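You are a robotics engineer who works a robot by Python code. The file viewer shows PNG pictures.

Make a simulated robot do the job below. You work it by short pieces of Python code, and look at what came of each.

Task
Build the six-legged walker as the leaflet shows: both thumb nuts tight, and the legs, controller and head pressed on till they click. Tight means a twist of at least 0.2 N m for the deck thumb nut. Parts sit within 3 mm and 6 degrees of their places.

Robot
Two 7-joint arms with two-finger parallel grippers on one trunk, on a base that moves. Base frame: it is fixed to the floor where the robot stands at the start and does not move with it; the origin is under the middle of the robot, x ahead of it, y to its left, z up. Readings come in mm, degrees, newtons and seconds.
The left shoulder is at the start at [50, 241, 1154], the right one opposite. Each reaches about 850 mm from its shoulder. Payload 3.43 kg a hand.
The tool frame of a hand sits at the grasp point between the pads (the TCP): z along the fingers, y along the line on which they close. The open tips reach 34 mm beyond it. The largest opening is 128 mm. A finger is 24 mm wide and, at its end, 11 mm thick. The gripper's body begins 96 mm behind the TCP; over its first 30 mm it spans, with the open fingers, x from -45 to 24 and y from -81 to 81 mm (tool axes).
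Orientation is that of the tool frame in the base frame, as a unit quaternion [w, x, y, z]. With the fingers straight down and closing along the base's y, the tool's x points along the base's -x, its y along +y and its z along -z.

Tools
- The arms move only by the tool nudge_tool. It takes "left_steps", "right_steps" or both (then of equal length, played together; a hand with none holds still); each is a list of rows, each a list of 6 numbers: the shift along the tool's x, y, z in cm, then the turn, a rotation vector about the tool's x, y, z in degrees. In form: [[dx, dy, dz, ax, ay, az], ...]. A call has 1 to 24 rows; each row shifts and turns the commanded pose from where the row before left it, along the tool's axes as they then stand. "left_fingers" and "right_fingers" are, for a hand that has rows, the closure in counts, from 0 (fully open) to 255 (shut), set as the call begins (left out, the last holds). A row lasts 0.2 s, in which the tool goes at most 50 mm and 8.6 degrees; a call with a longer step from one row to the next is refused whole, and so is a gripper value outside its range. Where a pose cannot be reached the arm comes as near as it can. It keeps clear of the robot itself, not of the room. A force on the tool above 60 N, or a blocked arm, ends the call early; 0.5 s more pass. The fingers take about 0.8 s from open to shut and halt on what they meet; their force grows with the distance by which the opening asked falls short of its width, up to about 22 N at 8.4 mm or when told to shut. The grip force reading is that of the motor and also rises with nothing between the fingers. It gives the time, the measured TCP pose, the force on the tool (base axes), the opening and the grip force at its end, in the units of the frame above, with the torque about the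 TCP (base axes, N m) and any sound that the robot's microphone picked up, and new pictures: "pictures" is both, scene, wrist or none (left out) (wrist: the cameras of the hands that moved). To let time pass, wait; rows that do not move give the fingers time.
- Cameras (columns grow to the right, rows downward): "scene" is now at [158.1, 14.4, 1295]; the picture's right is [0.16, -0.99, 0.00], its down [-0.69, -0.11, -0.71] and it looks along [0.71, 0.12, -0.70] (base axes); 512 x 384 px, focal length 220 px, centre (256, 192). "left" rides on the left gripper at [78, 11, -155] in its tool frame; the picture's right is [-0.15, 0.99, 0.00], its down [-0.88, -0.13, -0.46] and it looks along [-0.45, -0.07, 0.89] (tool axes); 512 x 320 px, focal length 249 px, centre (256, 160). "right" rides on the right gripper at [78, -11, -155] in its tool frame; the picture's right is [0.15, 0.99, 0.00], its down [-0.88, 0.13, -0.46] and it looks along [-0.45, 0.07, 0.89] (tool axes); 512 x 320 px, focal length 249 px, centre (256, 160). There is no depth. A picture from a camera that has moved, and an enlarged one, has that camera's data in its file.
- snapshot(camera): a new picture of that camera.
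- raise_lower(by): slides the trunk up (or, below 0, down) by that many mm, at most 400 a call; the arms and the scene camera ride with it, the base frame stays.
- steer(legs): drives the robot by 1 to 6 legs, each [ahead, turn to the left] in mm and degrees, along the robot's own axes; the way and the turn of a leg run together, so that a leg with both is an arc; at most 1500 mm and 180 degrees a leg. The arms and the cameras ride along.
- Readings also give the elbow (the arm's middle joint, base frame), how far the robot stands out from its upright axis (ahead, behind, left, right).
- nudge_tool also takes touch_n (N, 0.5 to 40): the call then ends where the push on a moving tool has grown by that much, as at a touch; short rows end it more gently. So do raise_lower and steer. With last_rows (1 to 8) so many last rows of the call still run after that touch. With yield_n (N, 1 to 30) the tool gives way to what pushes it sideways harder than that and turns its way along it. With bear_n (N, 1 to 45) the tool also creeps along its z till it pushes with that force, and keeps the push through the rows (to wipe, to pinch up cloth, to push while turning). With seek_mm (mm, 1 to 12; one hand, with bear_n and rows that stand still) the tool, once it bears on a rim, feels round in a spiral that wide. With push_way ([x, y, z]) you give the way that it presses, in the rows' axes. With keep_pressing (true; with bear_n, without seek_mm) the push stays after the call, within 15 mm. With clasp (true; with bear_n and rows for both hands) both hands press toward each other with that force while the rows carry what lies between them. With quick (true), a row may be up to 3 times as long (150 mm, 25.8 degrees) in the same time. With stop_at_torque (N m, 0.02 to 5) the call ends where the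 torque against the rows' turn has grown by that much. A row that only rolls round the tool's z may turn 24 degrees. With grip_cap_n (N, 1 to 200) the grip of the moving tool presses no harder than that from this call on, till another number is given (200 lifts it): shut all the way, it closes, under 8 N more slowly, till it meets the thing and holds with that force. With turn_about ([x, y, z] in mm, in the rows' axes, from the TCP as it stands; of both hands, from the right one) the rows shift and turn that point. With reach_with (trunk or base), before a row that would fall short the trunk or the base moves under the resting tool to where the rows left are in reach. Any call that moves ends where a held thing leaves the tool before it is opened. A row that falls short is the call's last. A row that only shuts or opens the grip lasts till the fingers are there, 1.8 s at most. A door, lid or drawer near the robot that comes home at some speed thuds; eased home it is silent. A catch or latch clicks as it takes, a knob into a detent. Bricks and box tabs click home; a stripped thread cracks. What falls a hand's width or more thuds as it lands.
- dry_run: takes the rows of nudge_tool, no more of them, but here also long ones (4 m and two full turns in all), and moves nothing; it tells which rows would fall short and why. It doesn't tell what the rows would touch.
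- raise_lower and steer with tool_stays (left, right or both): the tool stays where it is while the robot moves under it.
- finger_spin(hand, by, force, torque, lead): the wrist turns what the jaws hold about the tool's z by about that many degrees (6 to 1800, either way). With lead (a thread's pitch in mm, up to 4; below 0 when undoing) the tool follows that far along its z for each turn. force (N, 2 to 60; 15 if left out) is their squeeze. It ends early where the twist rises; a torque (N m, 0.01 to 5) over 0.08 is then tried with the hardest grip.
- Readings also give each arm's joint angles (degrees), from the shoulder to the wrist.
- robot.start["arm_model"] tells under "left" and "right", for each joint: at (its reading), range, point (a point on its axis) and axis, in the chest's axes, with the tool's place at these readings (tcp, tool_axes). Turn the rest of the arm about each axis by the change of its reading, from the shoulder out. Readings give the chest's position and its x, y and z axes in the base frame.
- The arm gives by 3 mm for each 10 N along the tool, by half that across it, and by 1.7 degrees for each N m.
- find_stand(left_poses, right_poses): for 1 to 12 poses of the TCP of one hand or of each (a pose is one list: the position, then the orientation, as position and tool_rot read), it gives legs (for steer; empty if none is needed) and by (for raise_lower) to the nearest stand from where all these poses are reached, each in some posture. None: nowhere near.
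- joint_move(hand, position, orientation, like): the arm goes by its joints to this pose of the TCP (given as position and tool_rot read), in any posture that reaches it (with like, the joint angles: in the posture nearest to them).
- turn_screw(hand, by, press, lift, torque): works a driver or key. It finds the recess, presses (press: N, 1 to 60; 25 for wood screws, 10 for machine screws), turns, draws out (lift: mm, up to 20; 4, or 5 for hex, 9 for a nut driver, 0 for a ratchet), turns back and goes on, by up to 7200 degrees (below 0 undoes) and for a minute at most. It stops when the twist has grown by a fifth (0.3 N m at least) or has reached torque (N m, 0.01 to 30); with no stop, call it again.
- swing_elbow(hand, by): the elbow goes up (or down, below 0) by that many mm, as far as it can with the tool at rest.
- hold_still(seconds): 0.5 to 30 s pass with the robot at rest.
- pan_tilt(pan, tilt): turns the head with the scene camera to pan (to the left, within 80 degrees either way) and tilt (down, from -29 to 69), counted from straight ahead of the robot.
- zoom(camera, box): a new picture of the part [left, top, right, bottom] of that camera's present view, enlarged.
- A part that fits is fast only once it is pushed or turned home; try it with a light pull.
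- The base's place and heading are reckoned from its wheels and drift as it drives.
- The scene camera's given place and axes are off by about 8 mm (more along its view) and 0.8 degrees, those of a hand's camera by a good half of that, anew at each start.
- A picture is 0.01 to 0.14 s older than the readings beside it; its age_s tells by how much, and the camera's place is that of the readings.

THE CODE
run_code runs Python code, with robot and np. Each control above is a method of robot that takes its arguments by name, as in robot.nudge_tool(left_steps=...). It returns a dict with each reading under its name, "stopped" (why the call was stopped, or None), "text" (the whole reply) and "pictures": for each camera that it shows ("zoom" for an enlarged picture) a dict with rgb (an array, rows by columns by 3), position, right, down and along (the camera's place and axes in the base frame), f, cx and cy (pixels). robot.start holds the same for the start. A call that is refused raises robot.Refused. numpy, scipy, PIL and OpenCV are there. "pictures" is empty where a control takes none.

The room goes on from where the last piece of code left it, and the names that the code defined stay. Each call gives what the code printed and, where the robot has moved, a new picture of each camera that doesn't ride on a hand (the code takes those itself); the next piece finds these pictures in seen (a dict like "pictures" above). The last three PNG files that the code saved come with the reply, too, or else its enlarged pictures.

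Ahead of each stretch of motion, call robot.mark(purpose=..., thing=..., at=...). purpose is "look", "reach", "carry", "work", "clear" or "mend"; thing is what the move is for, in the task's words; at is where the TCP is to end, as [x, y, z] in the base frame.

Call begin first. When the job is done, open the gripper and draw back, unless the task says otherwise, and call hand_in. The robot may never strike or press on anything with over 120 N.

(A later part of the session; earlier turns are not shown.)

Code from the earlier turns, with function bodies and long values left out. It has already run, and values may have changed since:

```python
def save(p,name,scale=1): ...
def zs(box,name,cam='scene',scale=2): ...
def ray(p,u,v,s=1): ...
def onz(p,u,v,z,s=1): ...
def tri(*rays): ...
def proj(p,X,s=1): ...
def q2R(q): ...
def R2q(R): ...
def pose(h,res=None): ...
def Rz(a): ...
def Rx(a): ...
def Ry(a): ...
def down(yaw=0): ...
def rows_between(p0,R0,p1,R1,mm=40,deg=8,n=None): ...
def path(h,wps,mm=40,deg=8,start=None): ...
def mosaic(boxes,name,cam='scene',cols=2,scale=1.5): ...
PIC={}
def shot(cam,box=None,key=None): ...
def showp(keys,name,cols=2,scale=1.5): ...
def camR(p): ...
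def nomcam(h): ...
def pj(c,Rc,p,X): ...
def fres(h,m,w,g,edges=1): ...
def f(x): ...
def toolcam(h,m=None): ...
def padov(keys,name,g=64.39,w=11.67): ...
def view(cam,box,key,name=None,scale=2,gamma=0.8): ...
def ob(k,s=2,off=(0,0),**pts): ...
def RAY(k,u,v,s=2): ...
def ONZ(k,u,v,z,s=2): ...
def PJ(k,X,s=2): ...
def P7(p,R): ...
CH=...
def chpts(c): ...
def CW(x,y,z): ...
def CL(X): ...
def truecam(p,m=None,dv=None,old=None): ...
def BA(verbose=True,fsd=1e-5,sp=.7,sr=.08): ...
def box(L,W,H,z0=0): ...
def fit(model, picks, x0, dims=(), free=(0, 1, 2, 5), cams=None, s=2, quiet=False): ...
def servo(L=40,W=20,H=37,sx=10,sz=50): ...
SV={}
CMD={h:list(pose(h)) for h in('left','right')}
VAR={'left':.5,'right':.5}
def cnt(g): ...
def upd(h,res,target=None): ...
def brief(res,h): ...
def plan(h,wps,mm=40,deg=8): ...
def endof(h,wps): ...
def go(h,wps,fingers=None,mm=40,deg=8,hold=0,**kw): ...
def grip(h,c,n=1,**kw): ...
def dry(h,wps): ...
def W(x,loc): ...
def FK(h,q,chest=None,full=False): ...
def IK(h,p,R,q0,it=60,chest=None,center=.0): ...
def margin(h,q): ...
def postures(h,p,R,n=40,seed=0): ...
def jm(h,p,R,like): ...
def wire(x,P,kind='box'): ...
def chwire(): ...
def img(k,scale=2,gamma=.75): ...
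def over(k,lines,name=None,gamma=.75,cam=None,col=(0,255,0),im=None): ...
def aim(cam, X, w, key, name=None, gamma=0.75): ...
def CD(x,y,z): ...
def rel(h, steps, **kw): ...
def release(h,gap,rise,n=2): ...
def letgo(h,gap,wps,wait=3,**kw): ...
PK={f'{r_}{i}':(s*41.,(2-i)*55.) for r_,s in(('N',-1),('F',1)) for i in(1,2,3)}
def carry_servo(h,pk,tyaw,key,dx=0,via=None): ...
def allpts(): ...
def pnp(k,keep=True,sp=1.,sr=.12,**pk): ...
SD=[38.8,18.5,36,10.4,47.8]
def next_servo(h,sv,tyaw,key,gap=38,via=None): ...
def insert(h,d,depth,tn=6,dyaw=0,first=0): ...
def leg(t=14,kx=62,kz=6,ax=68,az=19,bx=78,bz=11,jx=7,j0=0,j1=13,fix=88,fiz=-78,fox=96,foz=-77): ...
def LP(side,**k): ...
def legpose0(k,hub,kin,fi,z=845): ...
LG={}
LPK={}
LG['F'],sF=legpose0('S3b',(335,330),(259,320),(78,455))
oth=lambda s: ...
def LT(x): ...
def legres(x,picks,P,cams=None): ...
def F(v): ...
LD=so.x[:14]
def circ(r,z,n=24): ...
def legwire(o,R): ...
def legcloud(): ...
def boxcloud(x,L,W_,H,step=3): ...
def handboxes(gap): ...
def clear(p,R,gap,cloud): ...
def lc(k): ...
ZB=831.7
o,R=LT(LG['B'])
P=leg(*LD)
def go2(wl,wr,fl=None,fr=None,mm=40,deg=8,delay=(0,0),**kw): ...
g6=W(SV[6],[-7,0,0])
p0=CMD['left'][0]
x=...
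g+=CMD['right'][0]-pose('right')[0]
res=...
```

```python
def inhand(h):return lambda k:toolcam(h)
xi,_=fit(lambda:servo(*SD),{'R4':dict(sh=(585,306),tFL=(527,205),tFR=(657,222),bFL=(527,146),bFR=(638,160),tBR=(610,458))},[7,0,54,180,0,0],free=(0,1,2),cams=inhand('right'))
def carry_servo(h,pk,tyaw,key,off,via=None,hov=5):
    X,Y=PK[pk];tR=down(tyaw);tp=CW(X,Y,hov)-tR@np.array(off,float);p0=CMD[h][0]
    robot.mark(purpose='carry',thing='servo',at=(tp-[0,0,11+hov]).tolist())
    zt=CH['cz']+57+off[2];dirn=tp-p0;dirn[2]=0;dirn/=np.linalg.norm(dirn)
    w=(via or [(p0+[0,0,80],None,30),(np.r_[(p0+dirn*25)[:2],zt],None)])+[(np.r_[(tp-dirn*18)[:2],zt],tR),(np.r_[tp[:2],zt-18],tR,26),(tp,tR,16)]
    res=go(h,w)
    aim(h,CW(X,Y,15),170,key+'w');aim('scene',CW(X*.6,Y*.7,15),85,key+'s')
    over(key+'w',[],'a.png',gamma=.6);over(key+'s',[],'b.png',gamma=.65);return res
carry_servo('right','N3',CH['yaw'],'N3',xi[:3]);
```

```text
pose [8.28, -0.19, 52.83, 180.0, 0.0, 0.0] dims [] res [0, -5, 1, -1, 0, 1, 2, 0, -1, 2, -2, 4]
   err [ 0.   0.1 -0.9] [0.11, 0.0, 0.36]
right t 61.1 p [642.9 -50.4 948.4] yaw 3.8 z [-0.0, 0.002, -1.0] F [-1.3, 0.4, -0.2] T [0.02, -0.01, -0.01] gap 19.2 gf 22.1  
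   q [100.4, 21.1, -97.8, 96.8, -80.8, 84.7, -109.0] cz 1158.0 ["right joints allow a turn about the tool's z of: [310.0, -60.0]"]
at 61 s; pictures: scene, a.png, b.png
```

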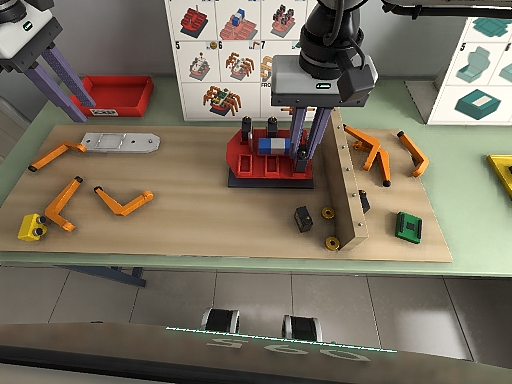

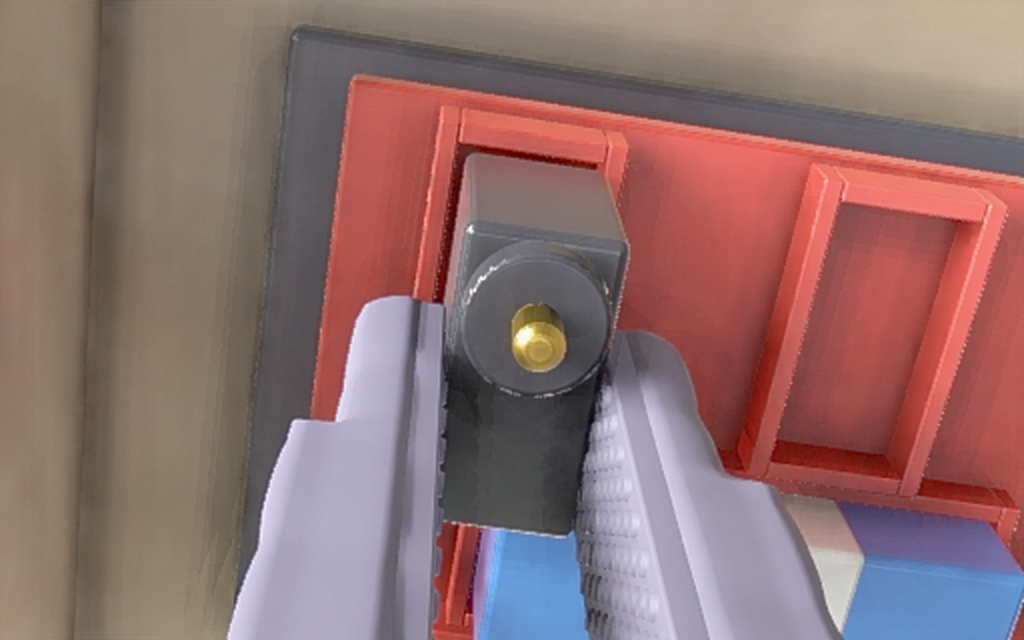

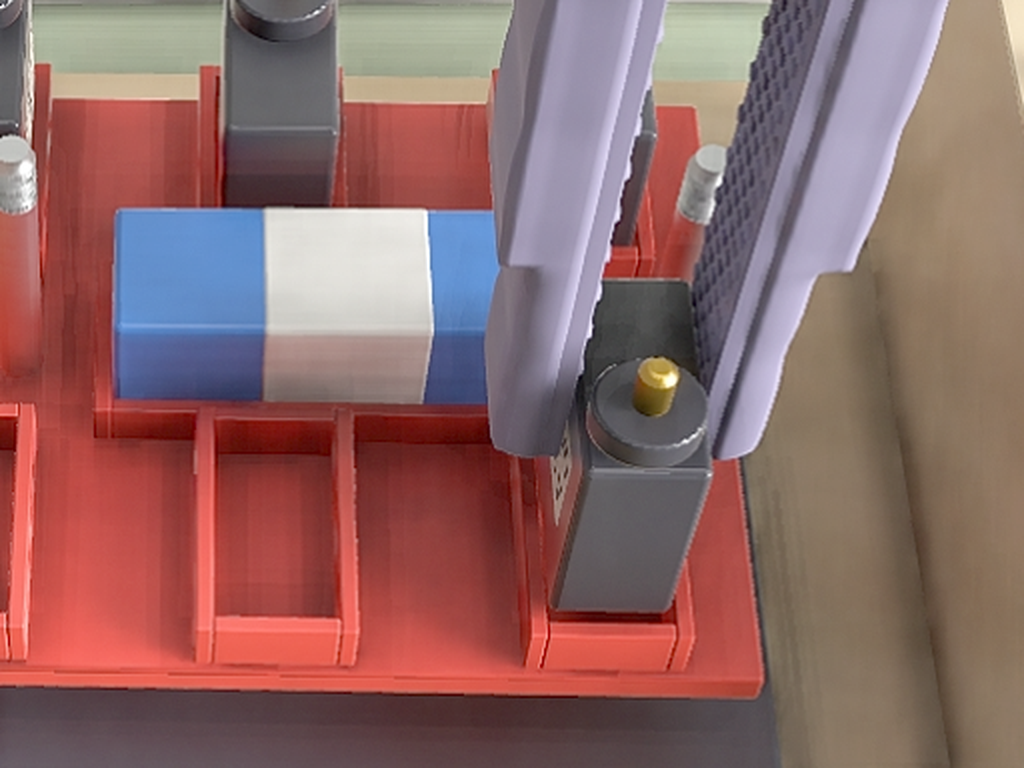

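```python
pnp('N3w',N3b=(440,122),N3a=(627,146),N2b=(823,180),N2a=(1007,206),N2c=(748,475),N2d=(915,497),pNR=(352,80))
pnp('N3s',N3a=(528,631),N3b=(694,634),N2a=(195,624),N2b=(359,627),N2d=(196,409),N2c=(352,411),N1c=(33,404),st1=(13,150),st2=(711,157),pNR=(765,682),pFR=(696,107),F2d=(201,67))
def finish_servo(h,pk,picks,yaw0,tx=0.):
    X,Y=PK[pk]
    x,d=fit(lambda:servo(*SD),picks,np.r_[CW(X,Y,5),0,0,CH['yaw']+yaw0]);loc=CL(x[:3]);dy=x[5]-CH['yaw']-yaw0;print(loc,dy)
    d=np.array([X+tx,Y,0])-loc
    if np.abs(d[:2]).max()<2.8 and abs(dy)<2:
        res=insert(h,CD(d[0],d[1],0),loc[2]+15,dyaw=-.6*dy)
        aim('scene',CW(X*.6,Y*.5,15),85,'t','b.png',gamma=.65);return res
res=finish_servo('right','N3',{'N3w':dict(tFL=(467,229),tFR=(627,247),bFL=(467,153),bFR=(599,171),tBL=(444,520),tBR=(571,535),sh=(540,351)),'N3s':dict(bFR=(553,610),bFL=(668,612),tFR=(586,471),tFL=(711,474),tBL=(690,281),sh=(659,368))},180)
```

```text
N3w dv [-0.14, 0.37, -1.64, -0.01, 0.05, -0.02] res [0, -1, 1, 4, 1, 0, 0, 2, -1, -3, 0, -1, 0, 0]
N3s dv [-0.02, -0.44, 0.07, 0.04, -0.02, 0.0] res [2, 1, 0, 0, 1, 2, -1, 2, 1, -2, 0, -2, 2, 0, -2, -1, 3, 1, -3, -2, -2, 2, -1, -1]
pose [634.33, -50.34, 893.92, 0.0, 0.0, 184.76] dims [] res [2, -3, -3, -1, 1, 2, 0, 1, -14, -2, 0, 0, -1, -9, 1, -3, -1, -5, 2, 0, -1, -3, -8, -4, -3, 6]
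[-41.3 -54.1   2.5] 1.3325048817731613
right t 63.0 p [644.2 -51.2 936.9] yaw 2.9 z [-0.0, 0.004, -1.0] F [0.4, -0.3, 1.6] T [0.04, 0.01, 0.0] gap 19.2 gf 21.7 STOP stopped in row 6 (right hand): the force on the tool changed by as much as was asked; the commanded pose now lies on the row's line, as far along as the tool got
   q [99.2, 21.2, -98.5, 96.9, -82.0, 83.7, -108.2] cz 1157.9 ["right joints allow a turn about the tool's z of: [300.0, -60.0]", "stopped in row 6 (right hand): the force on the tool changed by as much as was asked; the commanded pose now lies on the row's line, as far along as the tool got"]
moved [  1.3  -0.8 -12.1] local [-31.5 -55.6  45.5]
at 63 s; pictures: scene, b.png
```

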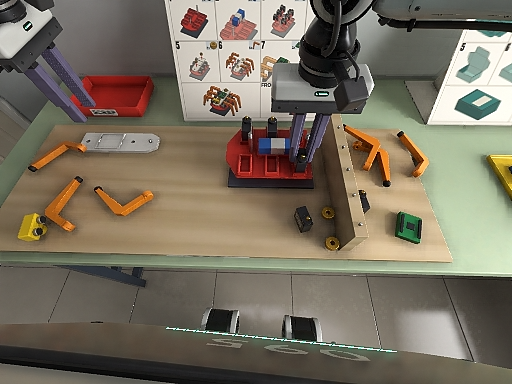

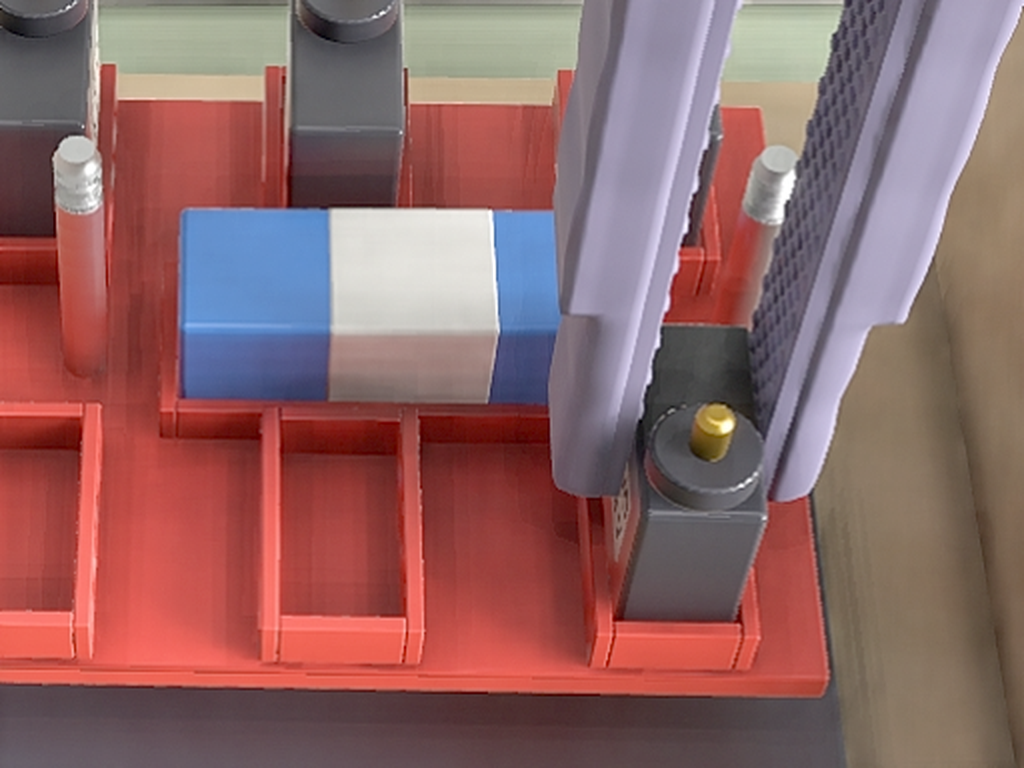

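```python
res=next_servo('right',SV[4],SV[4][5]-180,'R5',gap=34)
```

```text
right t 63.6 p [644.2 -51.3 936.9] yaw 2.9 z [-0.002, 0.004, -1.0] F [0.4, -0.5, -0.1] T [0.01, 0.01, -0.01] gap 34.0 gf 0.2  
   q [99.2, 21.3, -98.5, 96.9, -82.0, 83.7, -108.2] cz 1158.0 ["right joints allow a turn about the tool's z of: [300.0, -60.0]"]
   err [-0.6  0.7 -0.5] [-0.25, 0.07, 0.0]
right t 66.1 p [531.1 -63.7 880.2] yaw 20.5 z [-0.001, -0.004, -1.0] F [0.8, -0.1, 0.4] T [-0.02, 0.0, -0.02] gap 34.0 gf 0.0  
   q [94.6, 25.5, -103.1, 121.4, -92.1, 78.5, -104.8] cz 1157.8 ["right joints allow a turn about the tool's z of: [280.0, -60.0]"]
at 66 s; pictures: scene, a.png, b.png
```

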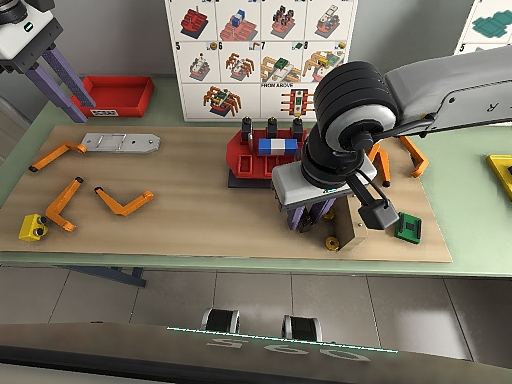

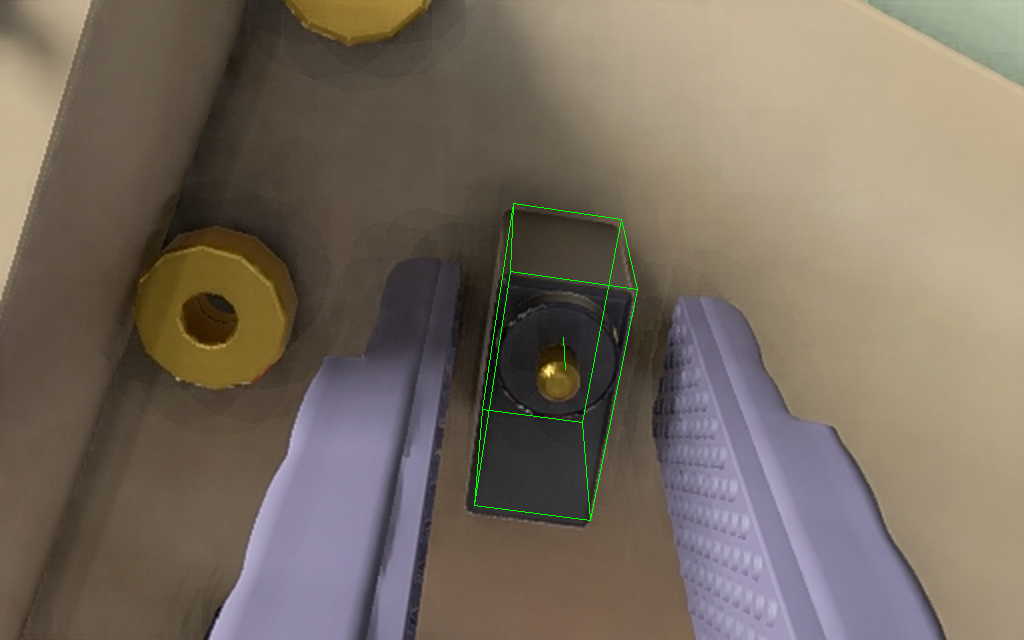

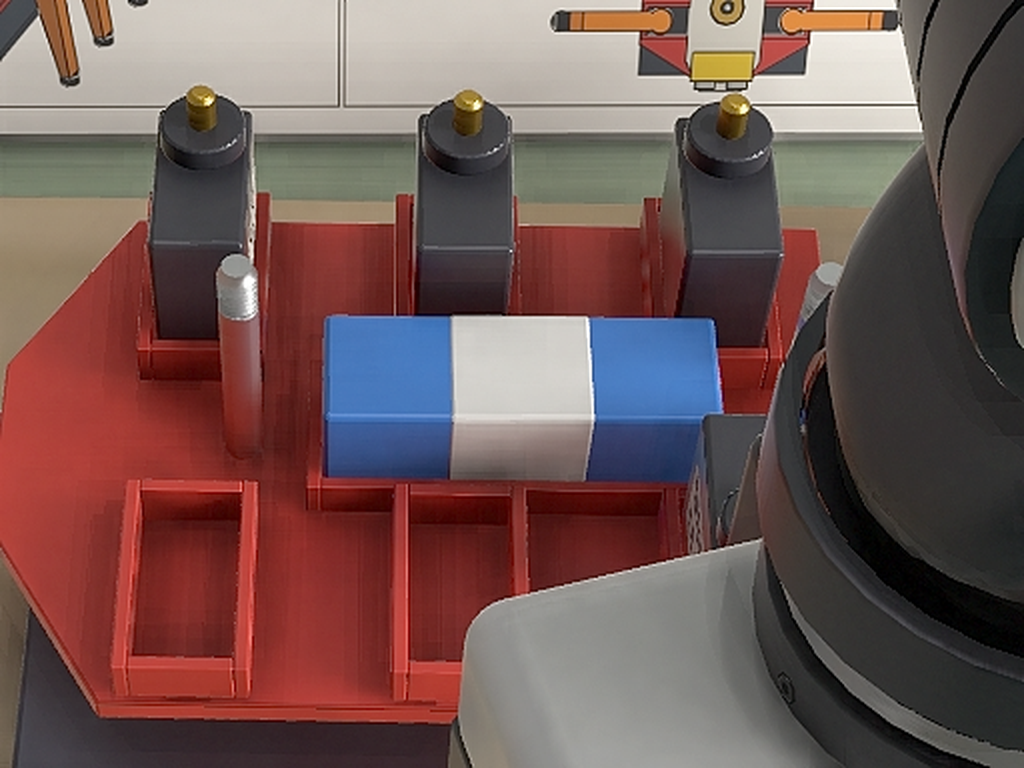

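```python
ob('R5',sv4=(559,383),nut1=(210,320))
xi,_=fit(lambda:servo(*SD),{'R5':dict(sh=(559,383),tFL=(503,278),tFR=(632,294),bFL=(506,209),bFR=(618,222),tBL=(467,513),tBR=(588,527))},[0,0,49,180,0,0],free=(0,1,2),cams=inhand('right'))
res=grip('right',255)
if 16<res['right_finger_gap']<23:carry_servo('right','N2',CH['yaw']-.7,'N2',[xi[0],-.2,xi[2]+1])
```

```text
pose [-1.23, -2.32, 47.46, 180.0, 0.0, 0.0] dims [] res [1, -6, 0, -1, 0, 2, 1, -2, -2, 2, 1, 0, -3, 2]
right t 66.8 p [531.4 -65.1 881.8] yaw 20.5 z [-0.002, -0.002, -1.0] F [-0.9, -0.2, 0.7] T [0.02, -0.03, -0.01] gap 19.0 gf 22.3  
   q [94.7, 25.6, -103.1, 121.5, -92.1, 78.6, -104.8] cz 1157.8 ["right joints allow a turn about the tool's z of: [280.0, -60.0]"]
   err [ 0.1 -0.1  0.8] [-0.23, -0.01, -0.32]
right t 69.6 p [630.2   3.7 945.7] yaw 2.4 z [0.0, -0.004, -1.0] F [-0.4, 0.5, 0.4] T [0.0, -0.03, -0.01] gap 19.0 gf 22.4  
   q [99.6, 11.9, -97.4, 92.3, -80.7, 84.4, -103.0] cz 1159.6 ["right joints allow a turn about the tool's z of: [310.0, -70.0]"]
at 70 s; pictures: scene, a.png, b.png
```

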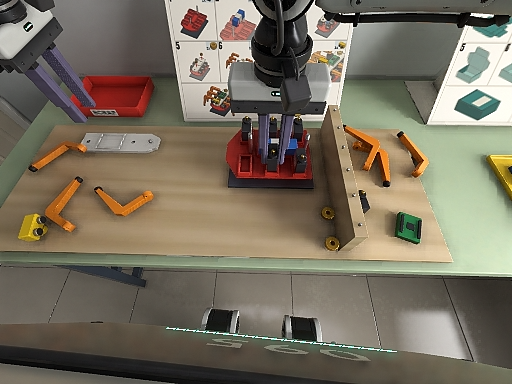

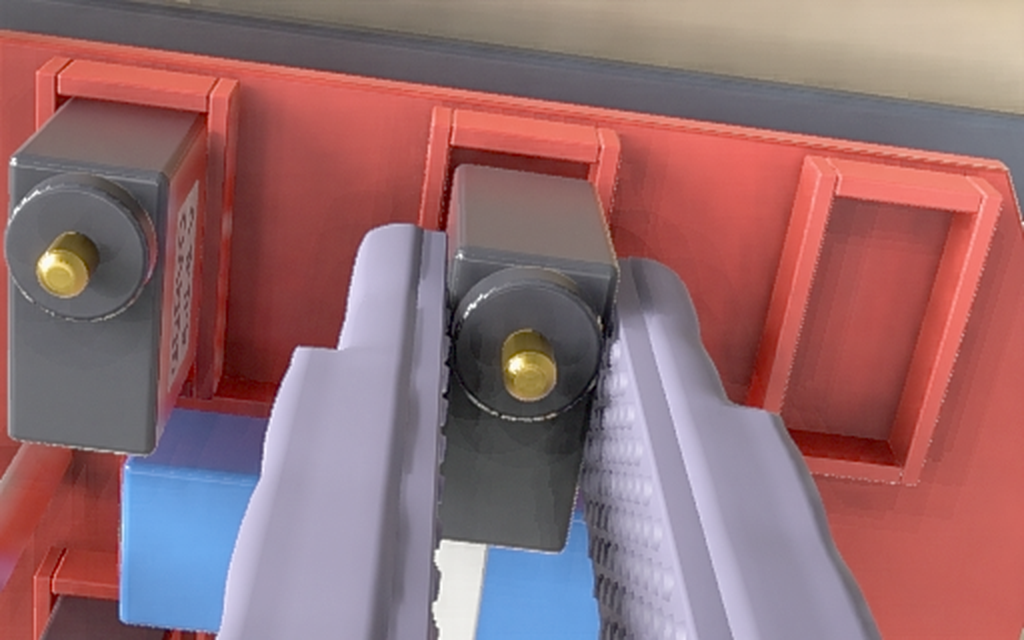

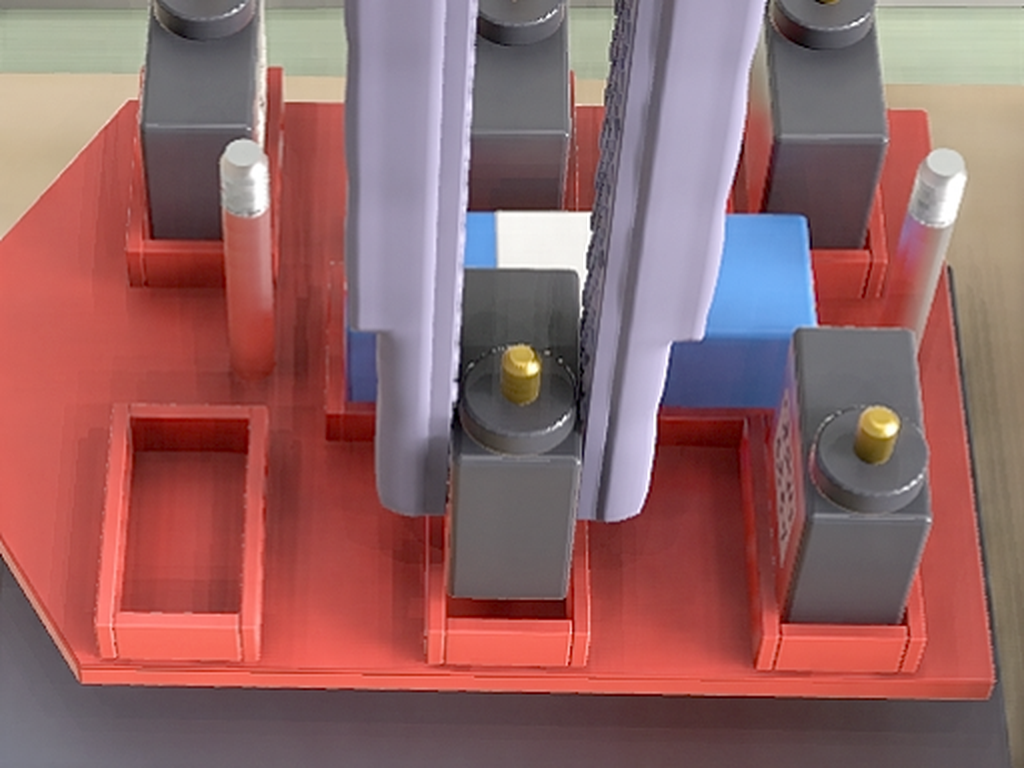

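```python
pnp('N2w',N3b=(38,70),N3a=(226,94),N2b=(433,122),N2a=(620,146),N1b=(819,171),N1a=(1003,195),N1d=(918,485),F3b=(35,573))
pnp('N2s',N1a=(95,621),N1b=(261,624),N2a=(424,627),N2b=(590,630),N3a=(759,633),N3b=(927,636),N1d=(113,404),N1c=(268,406),st1=(242,153),st2=(946,162),pNR=(995,682),pFR=(927,111),pNL=(80,670),pFL=(127,100),F1a=(126,247),F3b=(886,260))
x3,d=fit(lambda:servo(*SD),{'N2w':dict(tFL=(10,163),tFR=(168,178),tBL=(8,441),tBR=(154,453),sh=(61,276)),'N2s':dict(tFR=(805,515),tFL=(932,518),tBR=(796,328),tBL=(915,329),sh=(879,417))},np.r_[CW(-41,-55,-11),0,0,183.5]);print('seated',CL(x3[:3]),x3[5]-CH['yaw'])
res=finish_servo('right','N2',{'N2w':dict(tFL=(453,257),tFR=(618,274),bFL=(455,165),bFR=(592,181),tBR=(566,552),sh=(530,380)),'N2s':dict(bFR=(449,597),bFL=(567,599),tFR=(452,457),tFL=(582,459),tBL=(577,269),sh=(521,356))},180,tx=float(np.clip(CL(x3[:3])[0]+41,-1,1))*.5)
```

```text
N2w dv [-0.51, 0.85, -0.76, -0.02, 0.04, 0.04] res [-1, 0, 4, 1, -1, -1, 1, 0, -1, 1, 0, 1, -1, -4, -1, 1]
N2s dv [0.38, -0.13, -0.43, -0.01, 0.01, 0.0] res [0, 1, -4, 1, 4, 1, 0, 1, 3, 1, -2, 0, 0, 0, -1, 0, 1, -2, -1, -1, -2, 0, -2, 0, 0, -4, 2, 1, 0, 1, 0, -1]
pose [636.67, -51.74, 880.32, 0.0, 0.0, 183.31] dims [] res [2, -1, -7, 3, 5, -3, -6, 2, 1, -5, 7, 0, -2, -1, 1, -3, -5, -2, 1, 6]
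seated [-39.  -55.6 -11.1] 179.88366379641633
pose [632.89, 4.56, 894.2, 0.0, 0.0, 184.04] dims [] res [5, -4, -6, -3, 5, 3, -1, 2, -2, -1, -2, -9, 1, -4, -5, -5, 6, 0, -3, -2, -6, -4, 1, 5]
[-39.4   0.8   2.8] 0.6128342685325663
right t 71.5 p [629.8   4.  931.5] yaw 2.4 z [0.0, -0.004, -1.0] F [-0.3, 0.0, 0.7] T [-0.03, 0.0, 0.01] gap 19.0 gf 22.0 STOP stopped in row 6 (right hand): the force on the tool changed by as much as was asked; the commanded pose now lies on the row's line, as far along as the tool got
   q [98.4, 12.0, -98.2, 92.7, -82.0, 83.4, -102.6] cz 1159.5 ["right joints allow a turn about the tool's z of: [280.0, -70.0]", "stopped in row 6 (right hand): the force on the tool changed by as much as was asked; the commanded pose now lies on the row's line, as far along as the tool got"]
moved [ -0.3   0.2 -13.7] local [-42.5   0.4  40.1]
at 72 s; pictures: scene, b.png
```

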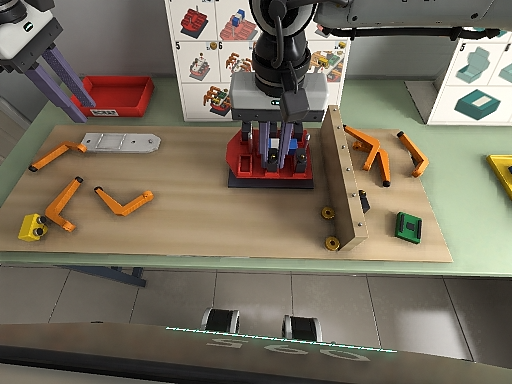

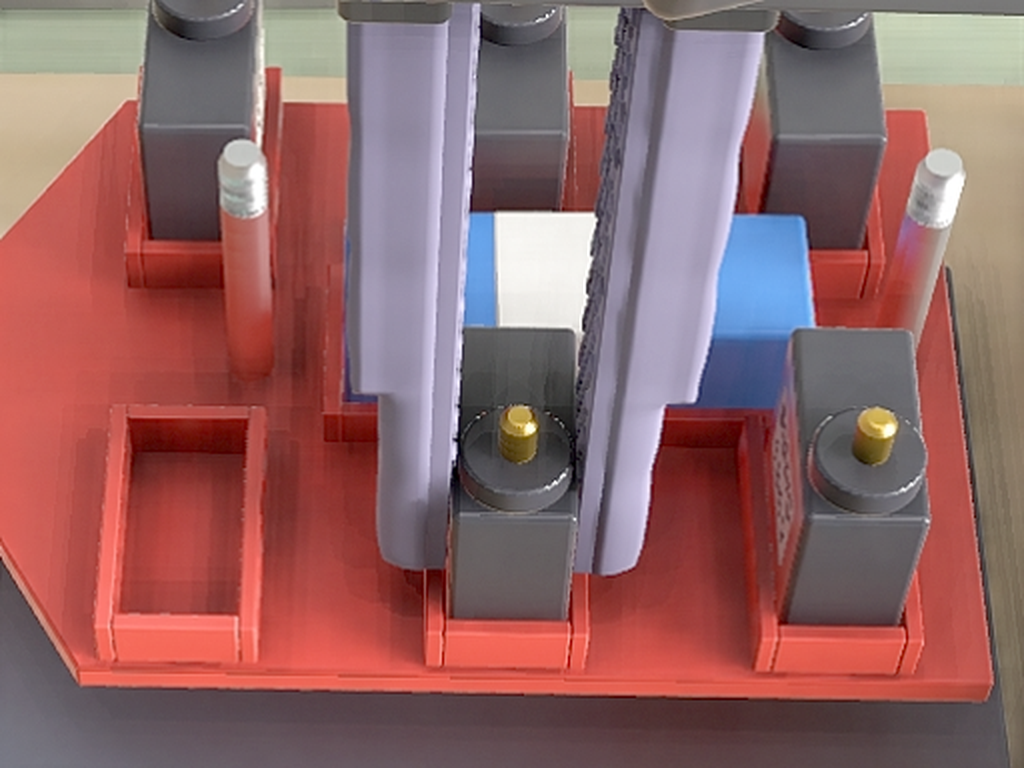

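```python
h='right'
g=np.r_[SV[5][:2],ZB+54];p0=CMD[h][0];ty=SV[5][5]-270
w=[(p0+[0,0,50],None,26),(p0+[-3,-20,66],down(-20)),(p0+[-20,-90,70],down(-130)),(g+[0,5,105],down(ty+15)),(g+[0,0,70],down(ty)),(g,None,18)]
dry(h,w+[(g+[0,0,125],None),(CW(-41,-60,115),down(-170)),(CW(-41,55,110),down(-86.6)),(CW(-41,55,43),None)])
robot.mark(purpose='clear',thing='servo',at=(p0+[0,0,50]).tolist())
res=grip(h,cnt(34))
res=None
robot.mark(purpose='reach',thing='servo',at=g.tolist())
rows=plan(h,w);tg=endof(h,w);print(len(rows))
res=robot.nudge_tool(right_steps=rows[:18],right_fingers=cnt(34))
if not res['stopped']:res=robot.nudge_tool(right_steps=rows[18:],right_fingers=cnt(54))
upd(h,res,tg);brief(res,h)
view(h,[156,60,356,200],'R6');over('R6',wire(SV[5],servo(*SD)),'a.png');aim('scene',CW(0,-10,10),100,'t','b.png');
```

```text
every row is in reach
right t 72.3 p [629.7   4.  931.4] yaw 2.4 z [0.0, -0.004, -1.0] F [0.9, 0.5, 0.7] T [-0.01, 0.0, -0.01] gap 34.4 gf 0.1  
   q [98.4, 12.0, -98.2, 92.7, -82.0, 83.4, -102.6] cz 1159.6 ["right joints allow a turn about the tool's z of: [280.0, -70.0]"]
40
   err [-1.4 -1.9  0. ] [0.4, 0.12, -0.04]
right t 81.1 p [ 575.7 -180.4  885.7] yaw 100.3 z [-0.002, 0.007, -1.0] F [0.0, -0.1, -0.4] T [-0.02, 0.02, -0.02] gap 54.1 gf 0.1  
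   q [116.9, 40.3, -129.4, 122.0, -82.5, 61.6, 152.5] cz 1159.9 ["right joints allow a turn about the tool's z of: [20.0, -320.0]"]
at 81 s; pictures: scene, a.png, b.png
```

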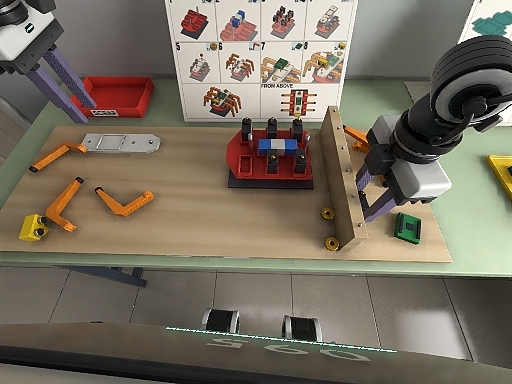

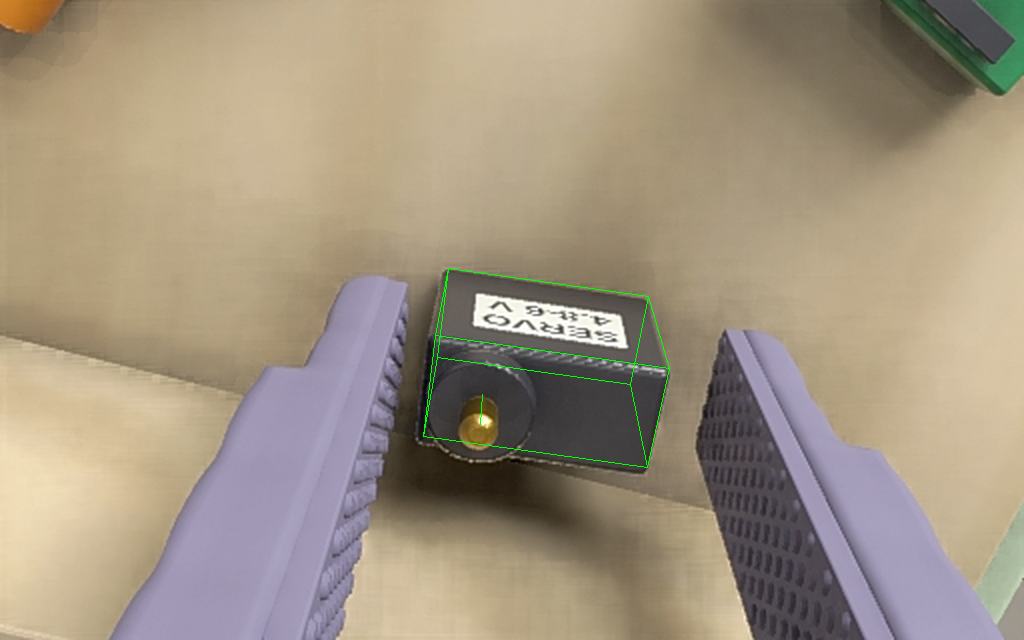

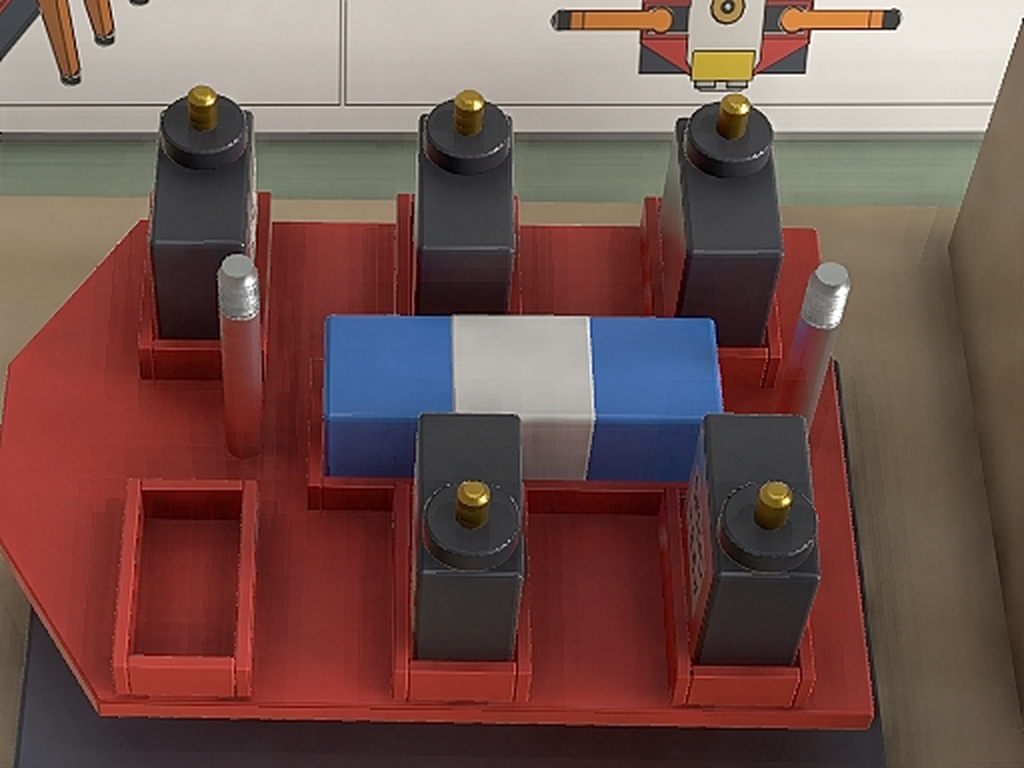

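```python
ob('R6',sv5=(478,433))
xi,_=fit(lambda:servo(*SD),{'R6':dict(sh=(478,433),tFR=(429,338),tBR=(670,373),bFR=(444,268),bBR=(651,295),tFL=(416,440),tBL=(647,472))},[0,0,54,180,0,-90],free=(0,1,2),cams=inhand('right'))
res=grip('right',255);p0=CMD['right'][0];zt=CH['cz']+57+54
if 36<res['right_finger_gap']<43:
    carry_servo('right','N1',CH['yaw']-90,'N1',[xi[0],0,xi[2]+.5],via=[(p0+[0,0,95],None,30),(np.r_[p0[:2]+[3,15],zt],down(-250)),(np.r_[600,-65,zt],down(-168))],hov=7)
```

```text
pose [0.52, -2.92, 50.88, 180.0, 0.0, -90.0] dims [] res [-3, -4, 0, -1, 1, -2, 0, 1, -1, 4, 1, 2, 1, 1]
right t 81.8 p [ 575.7 -180.5  885.8] yaw 100.3 z [0.001, 0.007, -1.0] F [0.9, 0.0, 0.5] T [-0.01, 0.0, 0.02] gap 39.1 gf 22.4  
   q [116.9, 40.4, -129.4, 122.1, -82.5, 61.6, 152.6] cz 1159.9 ["right joints allow a turn about the tool's z of: [20.0, -320.0]"]
   err [-1.1 -0.4 -0.7] [0.0, -0.16, -0.51]
right t 88.9 p [627.   57.7 949.1] yaw -87.1 z [0.003, 0.0, -1.0] F [-0.1, -0.3, 0.3] T [0.02, 0.03, 0.03] gap 38.9 gf 22.0  
   q [102.2, 2.1, -98.6, 83.8, -77.2, 83.3, -12.8] cz 1152.8 ["right joints allow a turn about the tool's z of: [200.0, -160.0]"]
at 89 s; pictures: scene, a.png, b.png
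```

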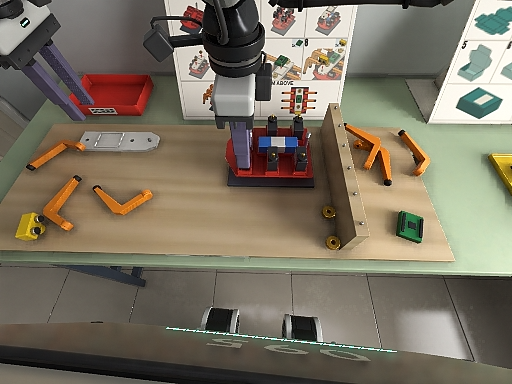

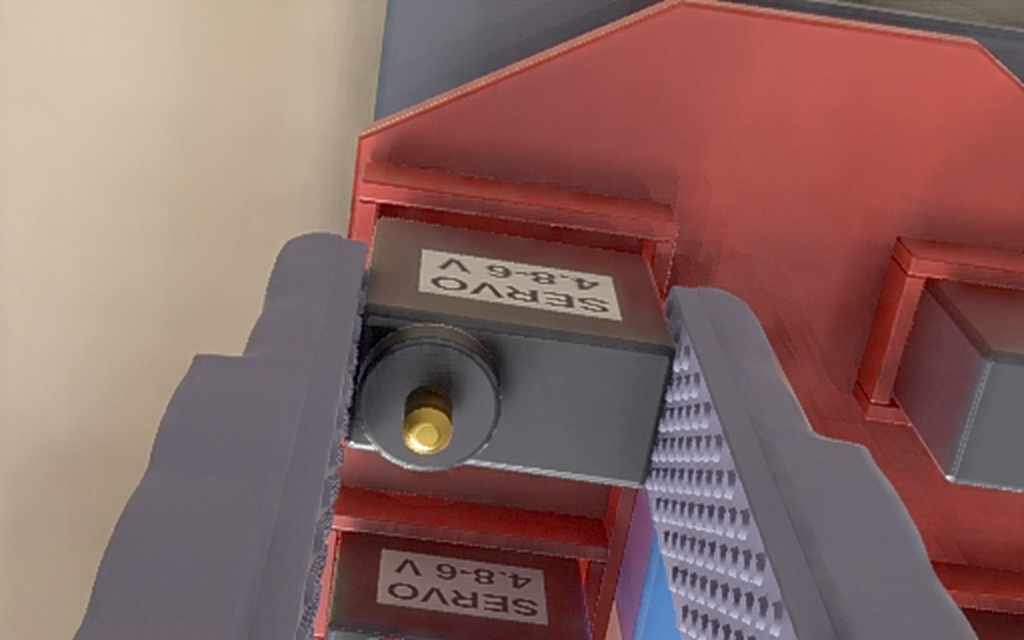

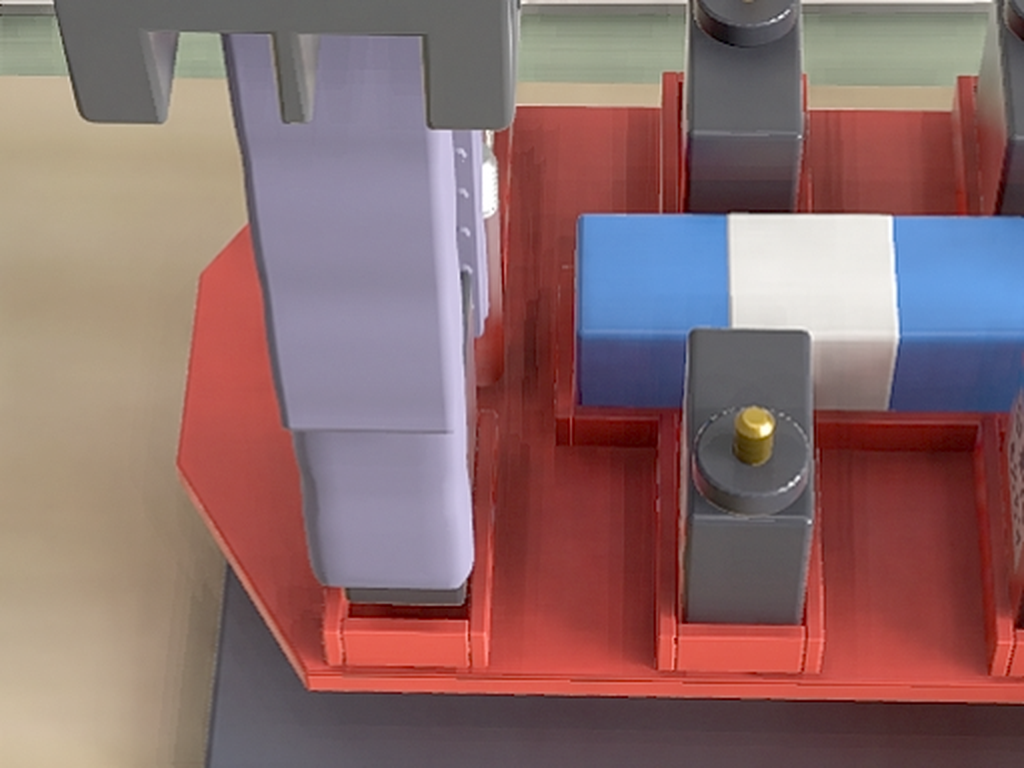

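```python
pnp('N1w',N1a=(357,181),N1d=(678,225),F1a=(911,258),pnN=(677,4),pnF=(976,42),pNL=(360,138))
pnp('N1s',N1a=(323,626),N1b=(490,631),N2a=(657,633),N2b=(824,636),N1c=(497,410),pNL=(308,676),pnN=(177,463),pnF=(201,275),N3a=(994,639),F2d=(663,73))
res=finish_servo('right','N1',{'N1w':dict(bFR=(378,216),bBR=(641,256),tFR=(361,317),tBR=(675,352),tFL=(347,444),tBL=(642,488),sh=(427,434)),'N1s':dict(bFR=(348,603),bFL=(466,605))},180,tx=.2)
```

```text
N1w dv [0.5, 0.51, -0.71, 0.03, -0.01, 0.01] res [5, 1, -3, -1, 1, -1, 1, -3, -1, 3, -2, 1]
N1s dv [-0.36, -0.11, 0.3, -0.01, -0.01, 0.01] res [1, 2, -3, -1, 2, 0, -1, 0, 0, 1, 1, -3, 0, 1, -1, 0, 2, 0, 0, -1]
pose [627.44, 57.86, 894.82, 0.0, 0.0, 183.23] dims [] res [-1, 7, 0, 3, 2, -6, -2, 1, 0, 1, 1, -4, -3, -5, 4, -2, -1, -2]
[-41.7  54.3   3.4] -0.19265730050582874
right t 90.8 p [629.   58.2 937.9] yaw -87.1 z [0.003, 0.0, -1.0] F [0.5, -0.8, 1.7] T [0.03, -0.01, 0.0] gap 38.9 gf 21.9 STOP stopped in row 6 (right hand): the force on the tool changed by as much as was asked; the commanded pose now lies on the row's line, as far along as the tool got
   q [100.9, 1.9, -99.5, 83.7, -78.3, 82.2, -12.7] cz 1152.7 ["right joints allow a turn about the tool's z of: [190.0, -160.0]", "stopped in row 6 (right hand): the force on the tool changed by as much as was asked; the commanded pose now lies on the row's line, as far along as the tool got"]
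moved [  1.3   0.2 -11.7] local [-40.1  54.6  46.5]
at 91 s; pictures: scene, b.png
```

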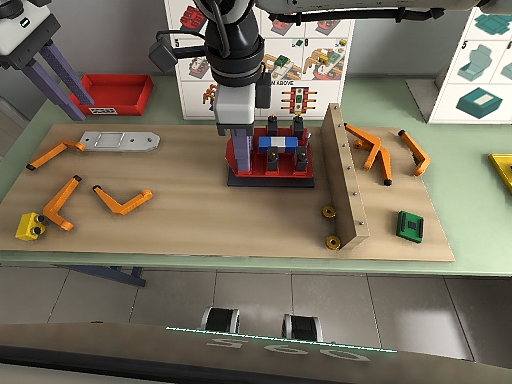

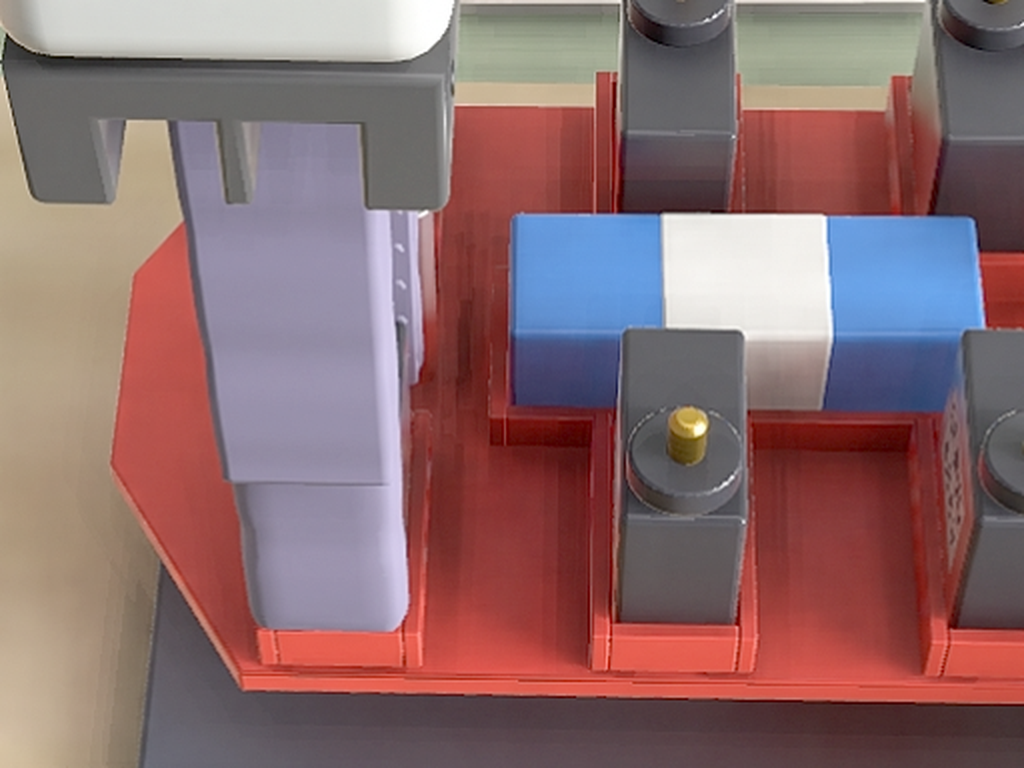

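```python
view('left',[170,0,340,106],'L8a','a.png',gamma=1.3);view('left',[180,85,350,200],'L8b','b.png',gamma=1.3);aim('scene',[707,390,835],110,'S8','c.png',gamma=1.1);
```

```text
at 91 s; pictures: a.png, b.png, c.png
```

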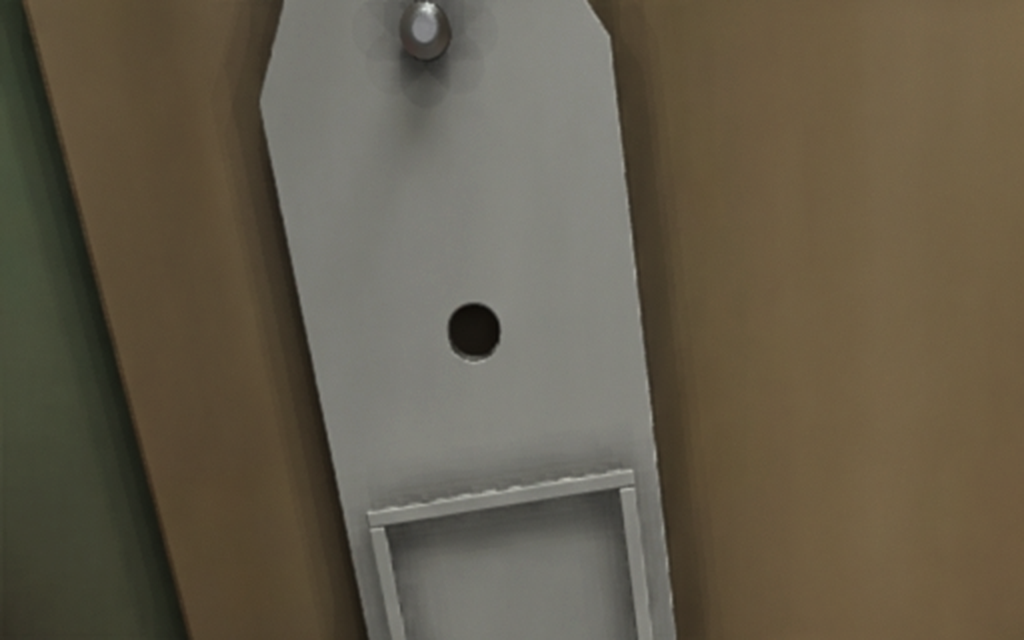

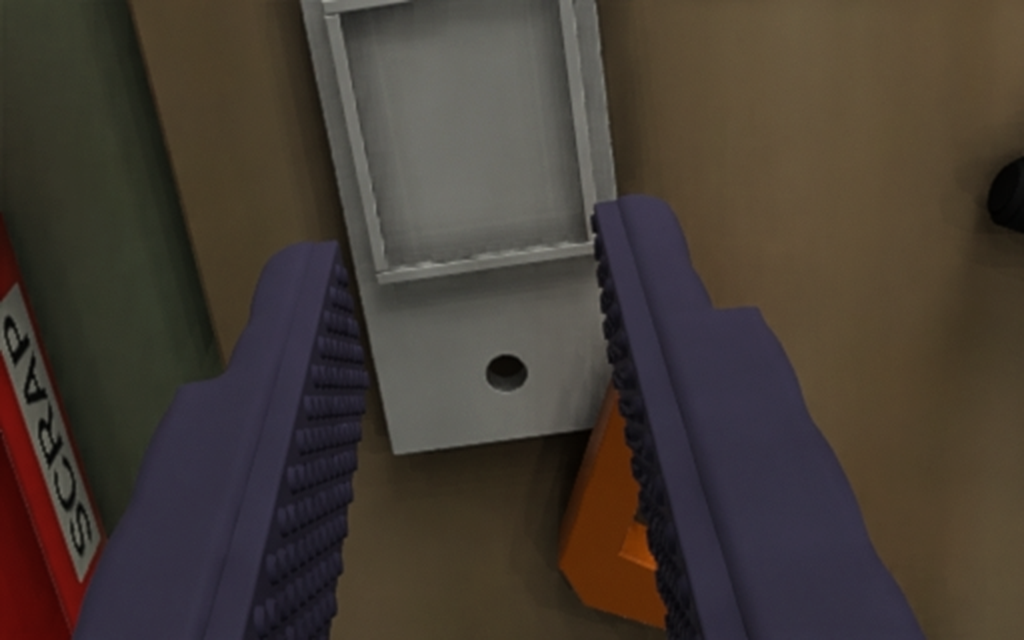

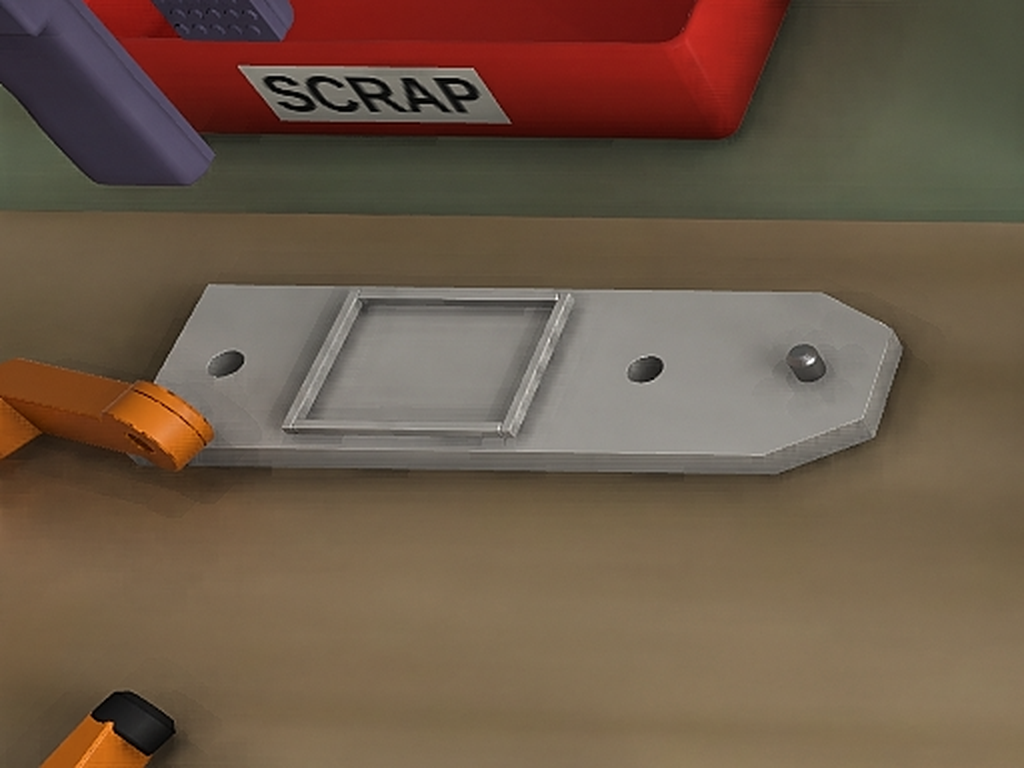

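```python
def deck(w=27,yb=-88,ys=85,yn=105,nw=14,t=8,fw=21,f0=-45,f1=15,fz=3,py=88,pz=8):
    P=dict(h1=(0,45.05,0),h2=(0,-69.05,0),peg=(0,py,pz))
    for s,n in((1,'P'),(-1,'M')):
        P.update({'b'+n:(s*w,yb,0),'s'+n:(s*w,ys,0),'n'+n:(s*nw,yn,0),'sb'+n:(s*w,ys,-t),'ff'+n:(s*fw,f1,fz),'fb'+n:(s*fw,f0,fz)})
    return P
DKP={'S8':dict(h1=(645,368),h2=(225,363),bM=(209,285),sM=(821,294),sP=(763,456),nM=(892,329),nP=(865,423),sbP=(779,474),ffM=(574,294),ffP=(509,434),fbP=(282,428),fbM=(354,291),peg=(803,351)),
'L8a':dict(h1=(474,333),sM=(260,103),sP=(610,37),ffM=(367,514),ffP=(634,471),peg=(424,24)),'L8b':dict(h2=(507,372),bM=(394,455),fbM=(379,284))}
DK,DD=fit(deck,DKP,[708,397,840,0,0,183.3],[27,-88,85,105,14,8,21,-45,15,3,88,8])
LPK['F']={'S3b':LP(sF,kin=(259,320),jl=(335,330),fi=(78,455))}
p=PIC['S3b']
o=ONZ('S8',143,443,850);print('hub hole F',o,(o-DK[:3])@Rz(DK[5]))
```

```text
pose [707.54, 397.09, 839.64, 0.0, 0.0, 183.46] dims [28.77, -85.6, 84.82, 108.06, 16.36, 7.59, 24.44, -41.82, 18.14, 2.71, 90.58, 7.85] res [0, 3, -2, 2, -2, 1, 0, 0, -1, 1, 2, -1, -2, -2, -4, 2, -5, 1, -1, -1, -1, 2, -2, 1, -2, 1, 0, -2, 0, -2, -1, 0, -1, -1, -2, -1, -1, -1, -1, 1, -1, -2, -2, -2]
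hub hole F [667.6 462.7 850. ] [ 35.9 -67.9  10.4]
at 91 s; pictures: none, as the robot has not moved
```

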